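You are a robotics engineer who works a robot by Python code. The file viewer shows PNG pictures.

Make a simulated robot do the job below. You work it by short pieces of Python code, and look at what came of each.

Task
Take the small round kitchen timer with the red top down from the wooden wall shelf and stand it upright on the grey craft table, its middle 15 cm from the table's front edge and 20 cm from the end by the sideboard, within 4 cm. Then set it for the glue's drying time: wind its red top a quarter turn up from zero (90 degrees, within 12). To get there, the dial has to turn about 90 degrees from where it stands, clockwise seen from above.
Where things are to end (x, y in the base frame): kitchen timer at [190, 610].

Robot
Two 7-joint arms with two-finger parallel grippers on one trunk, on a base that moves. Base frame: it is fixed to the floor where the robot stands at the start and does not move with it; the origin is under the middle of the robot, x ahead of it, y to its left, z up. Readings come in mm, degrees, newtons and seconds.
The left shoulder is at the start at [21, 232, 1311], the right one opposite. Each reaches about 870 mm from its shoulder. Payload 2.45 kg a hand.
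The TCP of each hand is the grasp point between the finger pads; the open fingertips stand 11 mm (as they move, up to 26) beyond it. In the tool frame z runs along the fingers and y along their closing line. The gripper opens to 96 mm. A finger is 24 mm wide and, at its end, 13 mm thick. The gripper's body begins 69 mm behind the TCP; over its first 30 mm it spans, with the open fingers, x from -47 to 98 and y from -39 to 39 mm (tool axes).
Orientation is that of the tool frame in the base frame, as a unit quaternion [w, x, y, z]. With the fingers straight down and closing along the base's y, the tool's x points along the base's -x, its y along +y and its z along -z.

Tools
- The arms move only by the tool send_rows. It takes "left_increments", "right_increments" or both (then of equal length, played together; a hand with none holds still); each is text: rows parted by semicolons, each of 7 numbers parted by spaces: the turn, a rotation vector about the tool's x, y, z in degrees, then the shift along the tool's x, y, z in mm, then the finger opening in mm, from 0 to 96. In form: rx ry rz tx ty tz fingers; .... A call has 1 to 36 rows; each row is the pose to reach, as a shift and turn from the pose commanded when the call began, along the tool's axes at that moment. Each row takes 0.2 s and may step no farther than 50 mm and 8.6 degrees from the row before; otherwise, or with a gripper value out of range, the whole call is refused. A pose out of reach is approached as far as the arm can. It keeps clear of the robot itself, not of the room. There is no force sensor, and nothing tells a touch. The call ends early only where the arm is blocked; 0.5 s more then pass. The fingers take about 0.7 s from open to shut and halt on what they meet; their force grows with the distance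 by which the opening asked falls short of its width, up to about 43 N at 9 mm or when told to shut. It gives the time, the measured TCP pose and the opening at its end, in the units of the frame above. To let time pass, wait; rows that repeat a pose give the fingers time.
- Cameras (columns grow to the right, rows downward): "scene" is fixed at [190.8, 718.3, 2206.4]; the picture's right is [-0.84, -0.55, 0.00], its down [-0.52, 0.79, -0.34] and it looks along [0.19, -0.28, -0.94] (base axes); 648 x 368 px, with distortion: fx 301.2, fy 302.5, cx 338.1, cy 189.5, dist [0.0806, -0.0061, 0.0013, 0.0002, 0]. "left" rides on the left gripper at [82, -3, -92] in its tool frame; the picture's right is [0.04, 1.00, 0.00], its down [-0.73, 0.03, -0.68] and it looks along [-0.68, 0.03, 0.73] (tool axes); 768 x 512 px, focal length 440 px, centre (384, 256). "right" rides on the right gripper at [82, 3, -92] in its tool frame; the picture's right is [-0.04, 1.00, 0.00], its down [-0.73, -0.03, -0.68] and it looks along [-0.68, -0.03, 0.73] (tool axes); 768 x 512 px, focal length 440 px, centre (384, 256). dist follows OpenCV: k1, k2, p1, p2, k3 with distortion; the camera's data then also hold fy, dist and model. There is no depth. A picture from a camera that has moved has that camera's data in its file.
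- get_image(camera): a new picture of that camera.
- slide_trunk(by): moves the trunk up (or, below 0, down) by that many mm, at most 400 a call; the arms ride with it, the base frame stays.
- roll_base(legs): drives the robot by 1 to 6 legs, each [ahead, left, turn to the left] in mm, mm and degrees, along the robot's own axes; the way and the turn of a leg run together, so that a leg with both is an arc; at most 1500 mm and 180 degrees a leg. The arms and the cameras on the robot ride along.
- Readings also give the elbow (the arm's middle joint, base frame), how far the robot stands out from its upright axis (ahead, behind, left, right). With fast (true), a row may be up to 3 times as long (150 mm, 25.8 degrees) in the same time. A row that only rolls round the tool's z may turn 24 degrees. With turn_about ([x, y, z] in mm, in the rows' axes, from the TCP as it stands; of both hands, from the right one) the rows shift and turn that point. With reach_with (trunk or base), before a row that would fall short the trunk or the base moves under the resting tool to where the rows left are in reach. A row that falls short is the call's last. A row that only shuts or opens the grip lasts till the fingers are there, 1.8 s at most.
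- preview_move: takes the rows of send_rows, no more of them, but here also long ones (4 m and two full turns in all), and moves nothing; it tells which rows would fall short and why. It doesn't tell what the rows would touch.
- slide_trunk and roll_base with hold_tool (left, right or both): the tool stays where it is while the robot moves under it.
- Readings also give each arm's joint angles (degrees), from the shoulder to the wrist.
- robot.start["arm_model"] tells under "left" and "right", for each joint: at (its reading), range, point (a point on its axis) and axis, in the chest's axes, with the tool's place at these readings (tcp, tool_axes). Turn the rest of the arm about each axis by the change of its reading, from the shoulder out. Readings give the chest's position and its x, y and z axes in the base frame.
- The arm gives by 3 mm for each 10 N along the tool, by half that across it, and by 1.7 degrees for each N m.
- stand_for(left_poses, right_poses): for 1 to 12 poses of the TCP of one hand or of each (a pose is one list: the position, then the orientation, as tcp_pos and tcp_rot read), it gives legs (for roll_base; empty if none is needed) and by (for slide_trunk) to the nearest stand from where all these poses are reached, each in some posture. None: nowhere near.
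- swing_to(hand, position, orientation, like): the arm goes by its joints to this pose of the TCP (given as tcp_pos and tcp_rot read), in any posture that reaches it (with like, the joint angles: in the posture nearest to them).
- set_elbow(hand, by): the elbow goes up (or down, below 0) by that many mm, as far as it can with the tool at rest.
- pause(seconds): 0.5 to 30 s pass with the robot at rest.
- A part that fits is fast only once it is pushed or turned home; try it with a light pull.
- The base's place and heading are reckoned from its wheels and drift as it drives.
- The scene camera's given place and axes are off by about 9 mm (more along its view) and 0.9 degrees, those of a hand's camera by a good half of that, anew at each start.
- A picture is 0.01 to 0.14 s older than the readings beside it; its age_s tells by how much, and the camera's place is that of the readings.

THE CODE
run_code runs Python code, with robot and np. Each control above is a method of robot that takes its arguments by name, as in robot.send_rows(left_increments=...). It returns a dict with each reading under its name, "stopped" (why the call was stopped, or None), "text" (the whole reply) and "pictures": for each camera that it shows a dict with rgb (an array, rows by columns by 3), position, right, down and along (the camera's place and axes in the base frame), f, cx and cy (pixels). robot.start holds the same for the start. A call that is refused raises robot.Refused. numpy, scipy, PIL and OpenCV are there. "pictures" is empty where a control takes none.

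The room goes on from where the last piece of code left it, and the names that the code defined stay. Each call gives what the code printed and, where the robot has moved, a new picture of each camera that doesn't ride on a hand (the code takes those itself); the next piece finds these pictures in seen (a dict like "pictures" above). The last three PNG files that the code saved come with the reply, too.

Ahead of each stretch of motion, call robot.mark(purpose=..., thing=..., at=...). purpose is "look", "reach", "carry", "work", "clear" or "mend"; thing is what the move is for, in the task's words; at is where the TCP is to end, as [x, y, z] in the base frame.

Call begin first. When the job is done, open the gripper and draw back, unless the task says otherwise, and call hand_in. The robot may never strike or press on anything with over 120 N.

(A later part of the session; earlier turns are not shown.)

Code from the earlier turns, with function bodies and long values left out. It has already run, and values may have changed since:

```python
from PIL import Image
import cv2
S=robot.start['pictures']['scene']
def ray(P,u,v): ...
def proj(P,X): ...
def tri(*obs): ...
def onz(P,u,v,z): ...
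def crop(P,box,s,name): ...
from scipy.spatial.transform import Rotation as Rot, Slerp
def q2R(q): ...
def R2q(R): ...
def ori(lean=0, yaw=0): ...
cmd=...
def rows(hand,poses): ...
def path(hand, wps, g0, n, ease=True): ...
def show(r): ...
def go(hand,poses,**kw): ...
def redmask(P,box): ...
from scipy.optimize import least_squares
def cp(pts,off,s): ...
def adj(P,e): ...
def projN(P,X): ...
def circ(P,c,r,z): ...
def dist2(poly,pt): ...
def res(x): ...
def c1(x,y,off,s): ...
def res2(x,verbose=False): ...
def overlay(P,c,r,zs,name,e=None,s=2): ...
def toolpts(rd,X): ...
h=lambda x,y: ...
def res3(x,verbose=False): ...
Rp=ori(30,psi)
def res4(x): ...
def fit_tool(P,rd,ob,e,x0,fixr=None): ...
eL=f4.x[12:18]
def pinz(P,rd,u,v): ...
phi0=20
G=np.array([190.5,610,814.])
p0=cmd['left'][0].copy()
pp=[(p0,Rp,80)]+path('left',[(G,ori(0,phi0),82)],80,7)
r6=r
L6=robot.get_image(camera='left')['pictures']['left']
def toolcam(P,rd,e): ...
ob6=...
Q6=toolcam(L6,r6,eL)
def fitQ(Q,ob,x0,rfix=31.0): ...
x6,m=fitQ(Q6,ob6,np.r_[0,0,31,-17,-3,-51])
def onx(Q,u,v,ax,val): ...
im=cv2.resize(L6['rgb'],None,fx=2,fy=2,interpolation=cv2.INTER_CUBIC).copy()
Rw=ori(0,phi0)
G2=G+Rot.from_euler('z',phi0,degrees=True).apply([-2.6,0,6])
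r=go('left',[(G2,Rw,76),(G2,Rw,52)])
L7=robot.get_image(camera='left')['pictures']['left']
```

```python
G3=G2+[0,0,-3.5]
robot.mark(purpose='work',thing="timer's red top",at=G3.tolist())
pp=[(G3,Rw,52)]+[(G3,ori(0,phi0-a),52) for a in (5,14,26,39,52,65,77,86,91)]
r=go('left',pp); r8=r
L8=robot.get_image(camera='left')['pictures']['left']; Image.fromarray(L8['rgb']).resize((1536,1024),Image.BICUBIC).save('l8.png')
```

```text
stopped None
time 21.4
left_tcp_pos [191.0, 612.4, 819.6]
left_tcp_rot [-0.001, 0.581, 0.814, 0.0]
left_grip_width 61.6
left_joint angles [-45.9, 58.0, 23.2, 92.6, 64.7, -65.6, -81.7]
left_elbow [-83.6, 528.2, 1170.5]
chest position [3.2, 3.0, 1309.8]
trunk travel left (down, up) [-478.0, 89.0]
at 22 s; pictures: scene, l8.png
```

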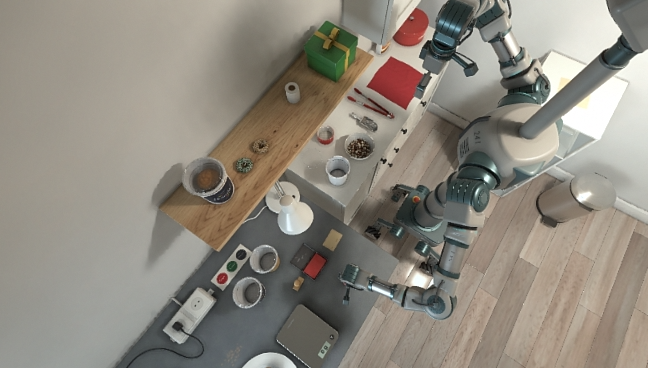

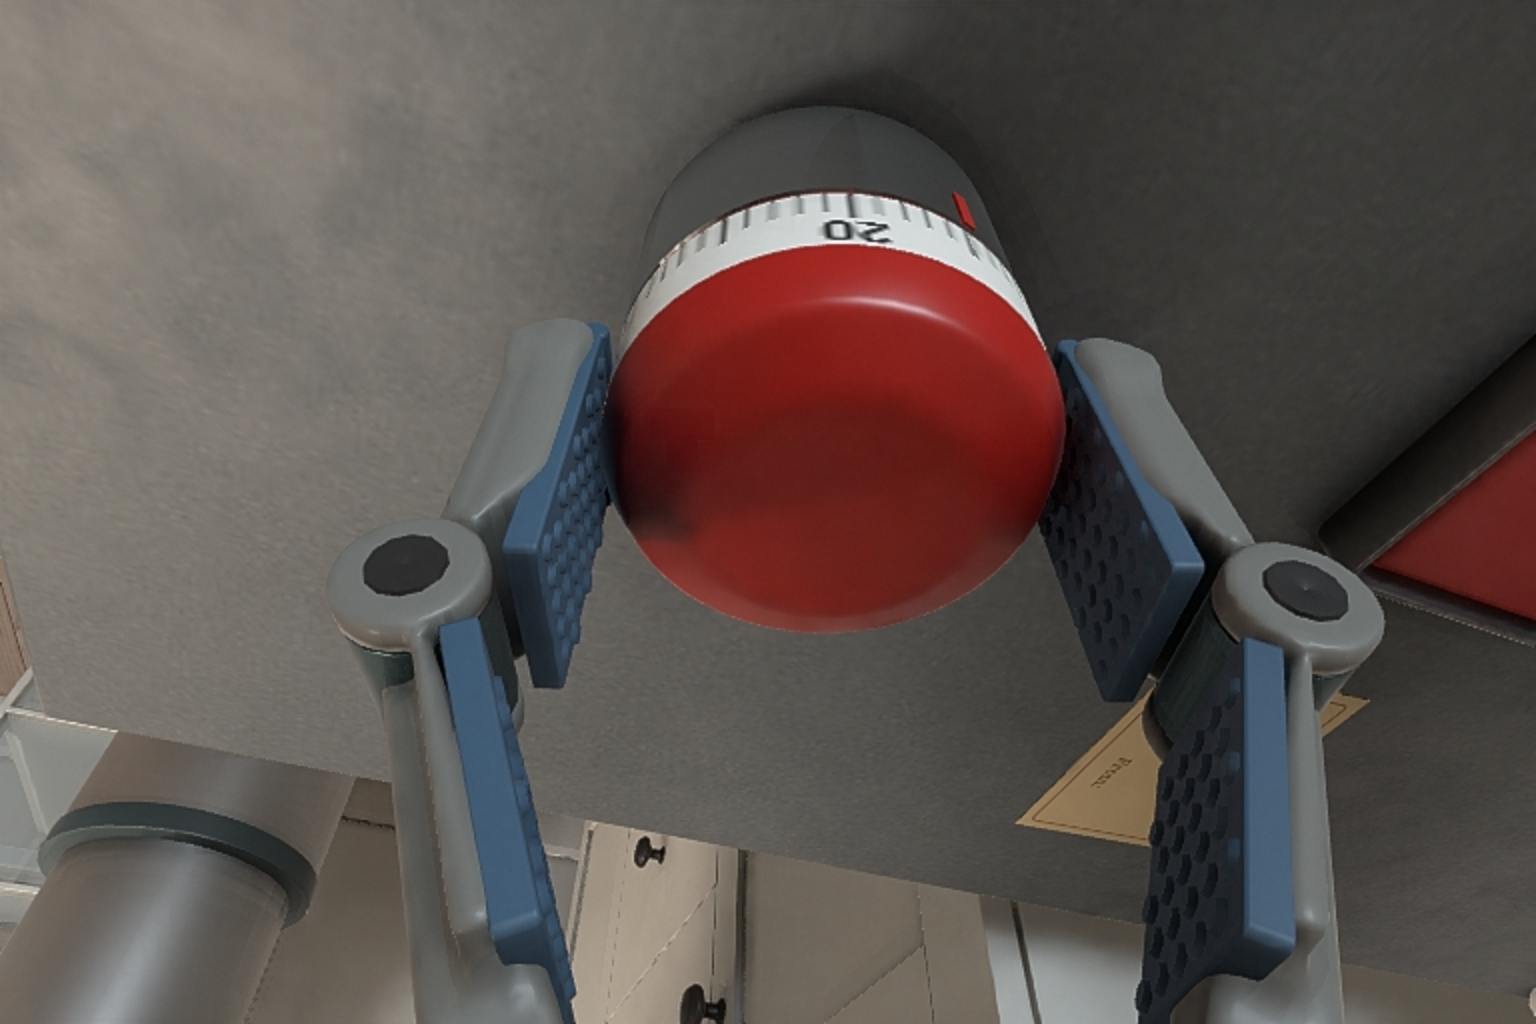

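```python
crop(L8,(390,70,540,170),8,'a.png')
Re=cmd['left'][1]
E=G3+np.array([-25,45,135])
robot.mark(purpose='clear',thing='kitchen timer',at=E.tolist())
pp=[(G3+[0,0,2],Re,84)]+path('left',[(G3+[0,0,30],Re,90),(G3+[-8,15,80],Re,94),(E,Re,96)],84,7)
r=go('left',pp); r9=r
L9=robot.get_image(camera='left')['pictures']['left']; Image.fromarray(L9['rgb']).resize((1536,1024),Image.BICUBIC).save('l9.png')
```

```text
stopped None
time 23.5
left_tcp_pos [162.6, 655.1, 951.8]
left_tcp_rot [0.001, 0.581, 0.814, 0.002]
left_grip_width 94.1
left_joint angles [-50.7, 49.7, 53.8, 101.4, 65.4, -90.3, -92.2]
left_elbow [-126.4, 509.4, 1168.9]
chest position [2.8, 5.1, 1309.8]
trunk travel left (down, up) [-478.0, 89.0]
at 23 s; pictures: scene, a.png, l9.png
```

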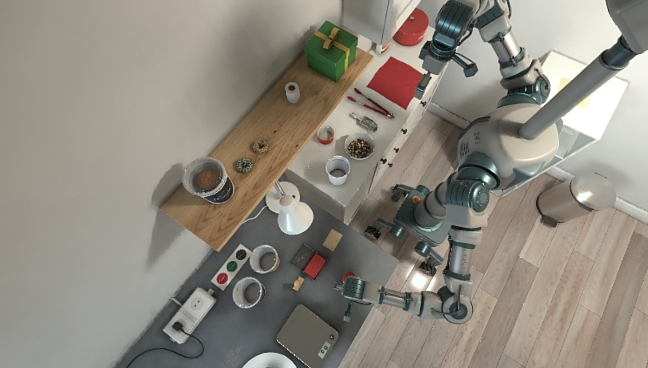

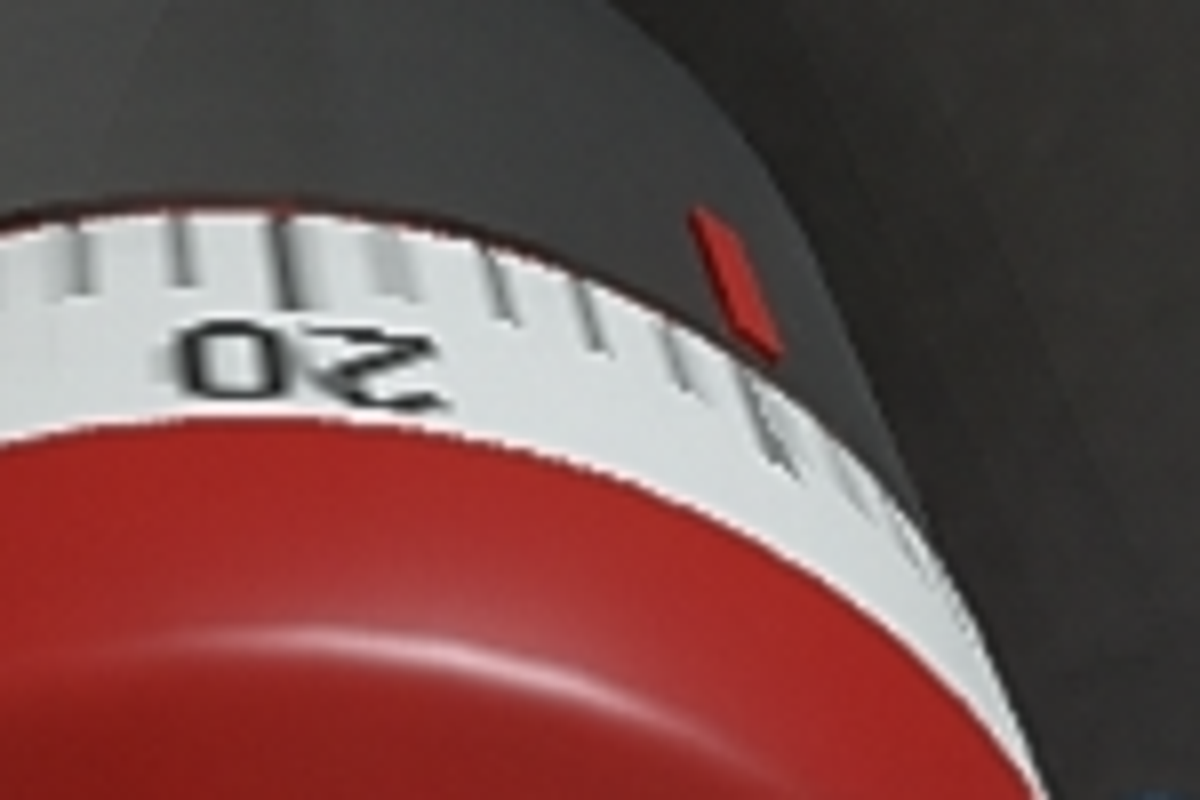

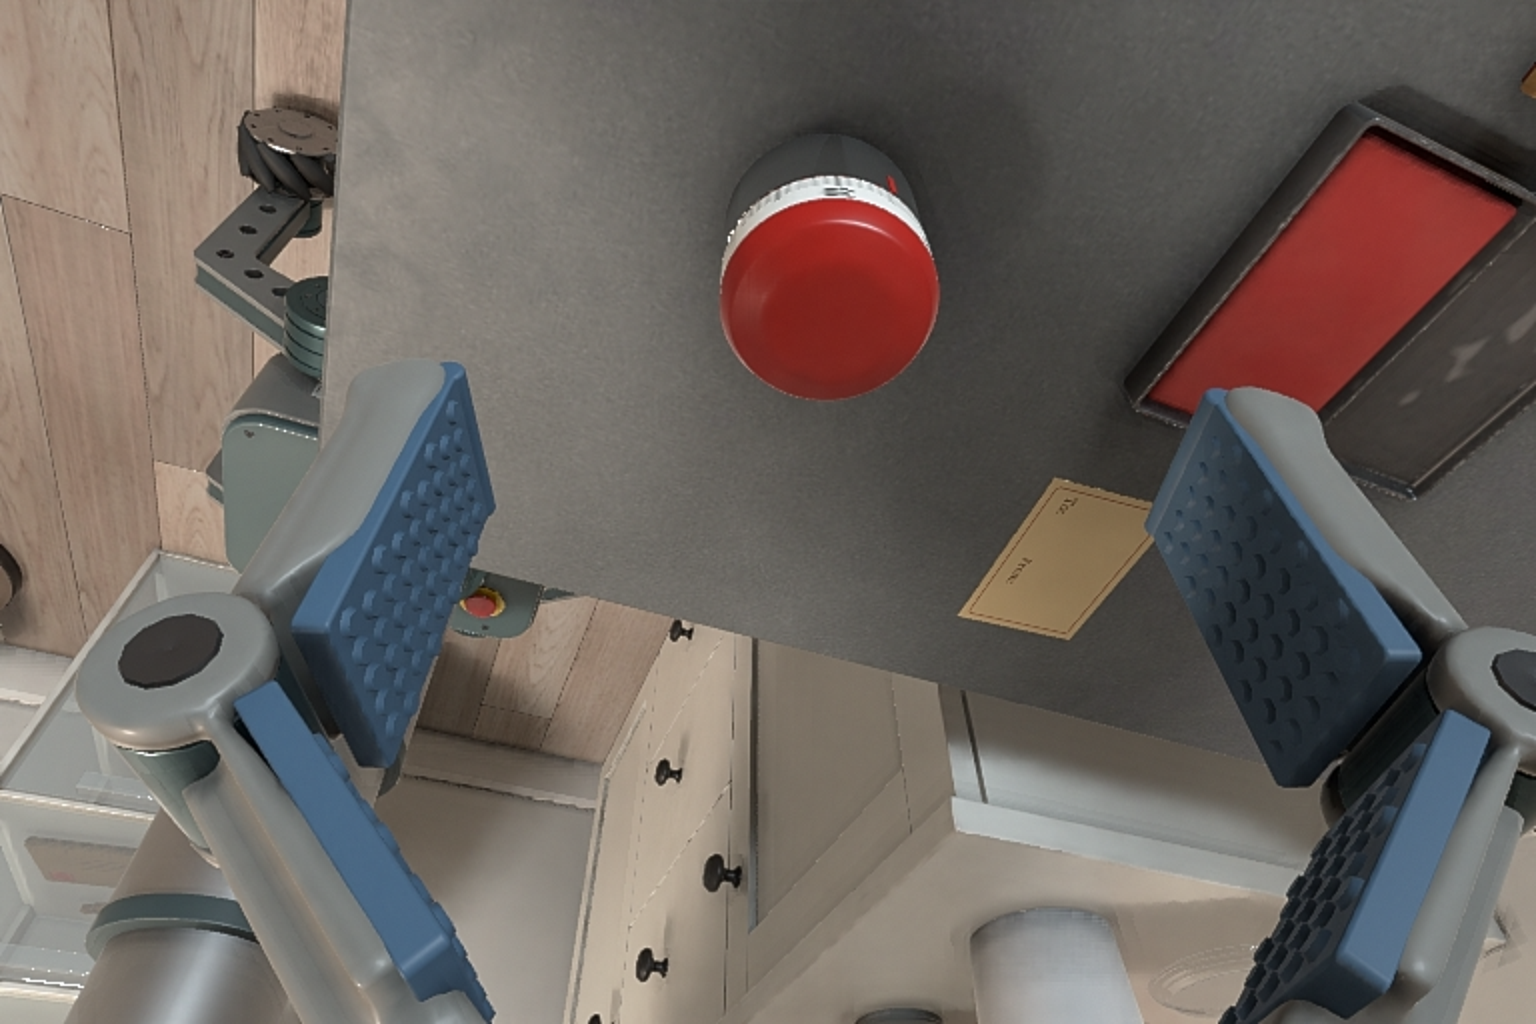

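```python
A9=adj(L9,eL)
ob9=[(0,[h(*p) for p in [(830,175),(780,187),(745,210),(880,185),(912,210)]]),
     (1,[h(*p) for p in [(830,197),(780,210),(740,242),(722,285),(880,208),(920,240),(938,285)]]),
     (2,[h(*p) for p in [(828,133),(780,146),(748,172),(875,145),(905,172)]])]
x9,m=fitQ(A9,ob9,np.r_[190,610,31,797,811,763]); print(x9.round(1),m)
zt=x9[5]
fe=[onz(A9,*h(*p),zt) for p in ((350,20),(328,350))]; en=[onz(A9,*h(*p),zt) for p in ((600,597),(940,683))]
print('front edge',fe,'end',en)
print('from front',x9[0]-np.mean([p[0] for p in fe]),'from end',x9[1]-np.mean([p[1] for p in en]))
def az(u,v):
    o,d=ray(A9,u,v); oc=o[:2]-x9[:2]; a=d[:2]@d[:2]; b=oc@d[:2]; t=(-b-np.sqrt(b*b-a*(oc@oc-31.3**2)))/a
    X=o+t*d; return np.degrees(np.arctan2(X[1]-x9[1],X[0]-x9[0]))
a20=az(*h(839,192)); ap=az(*h(892,184)); print(a20,ap,'dial',120-(a20-ap))
crop(L9,(350,55,480,205),7,'a.png')
d=np.abs(seen['scene']['rgb'].astype(int)-S['rgb'].astype(int)).max(2)
Image.fromarray(np.clip(d*3,0,255).astype(np.uint8)).resize((1296,736)).save('d.png')
```

```text
[189.  610.6  31.  797.1 811.5 764.1] 1.7238159953737258
front edge [array([ 42.1, 619.9, 764.1]), array([ 41.1, 505.5, 764.1])] end [array([163.9, 411. , 764.1]), array([342.3, 409. , 764.1])]
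from front 147.3749779675443 from end 200.61451559894545
108.71970628021772 76.39981454049537 dial 87.68010826027765
at 23 s; pictures: a.png, d.png
```

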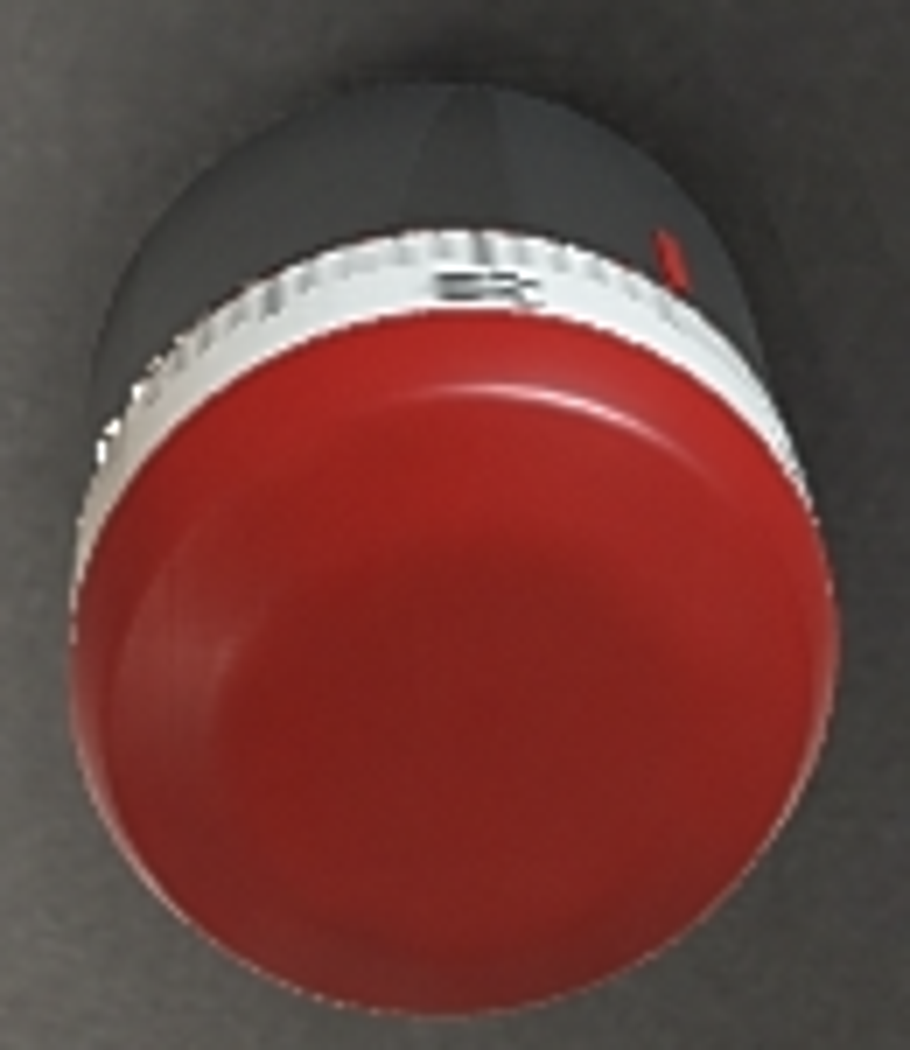

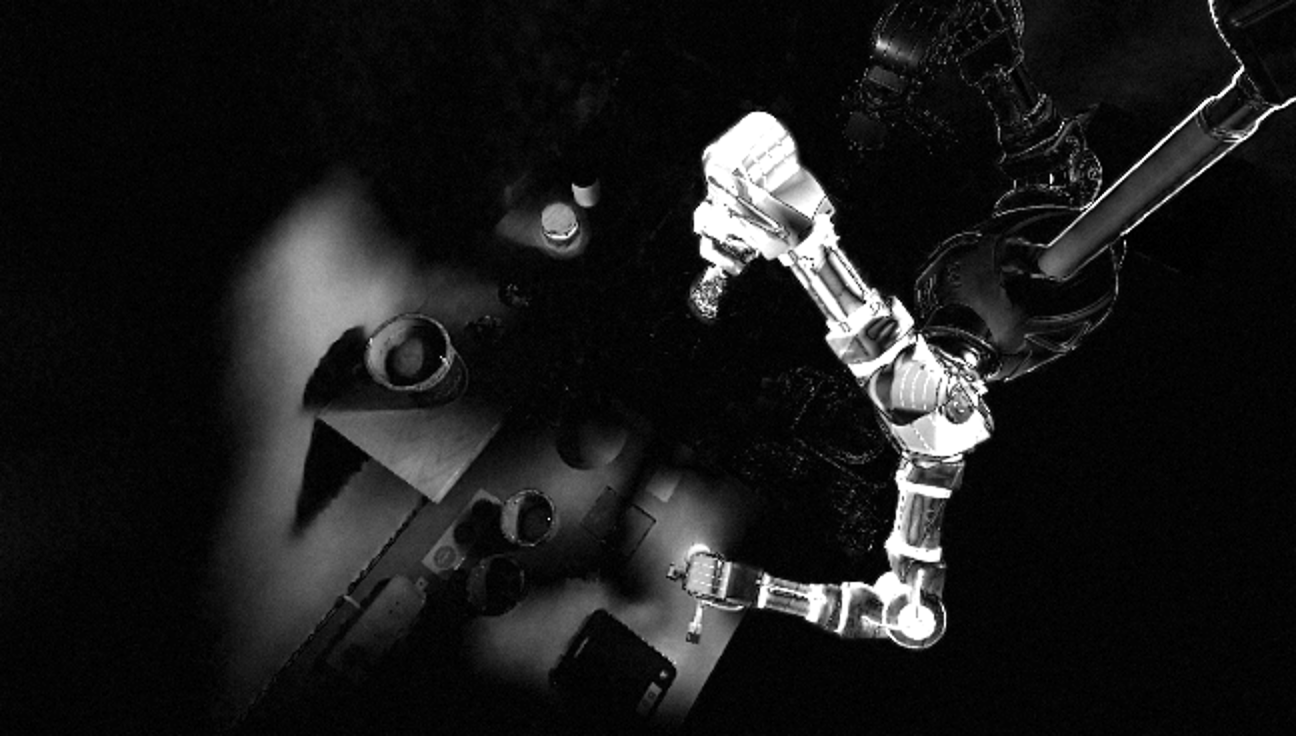

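Request:
hand_in()

```text
Handed in.
```

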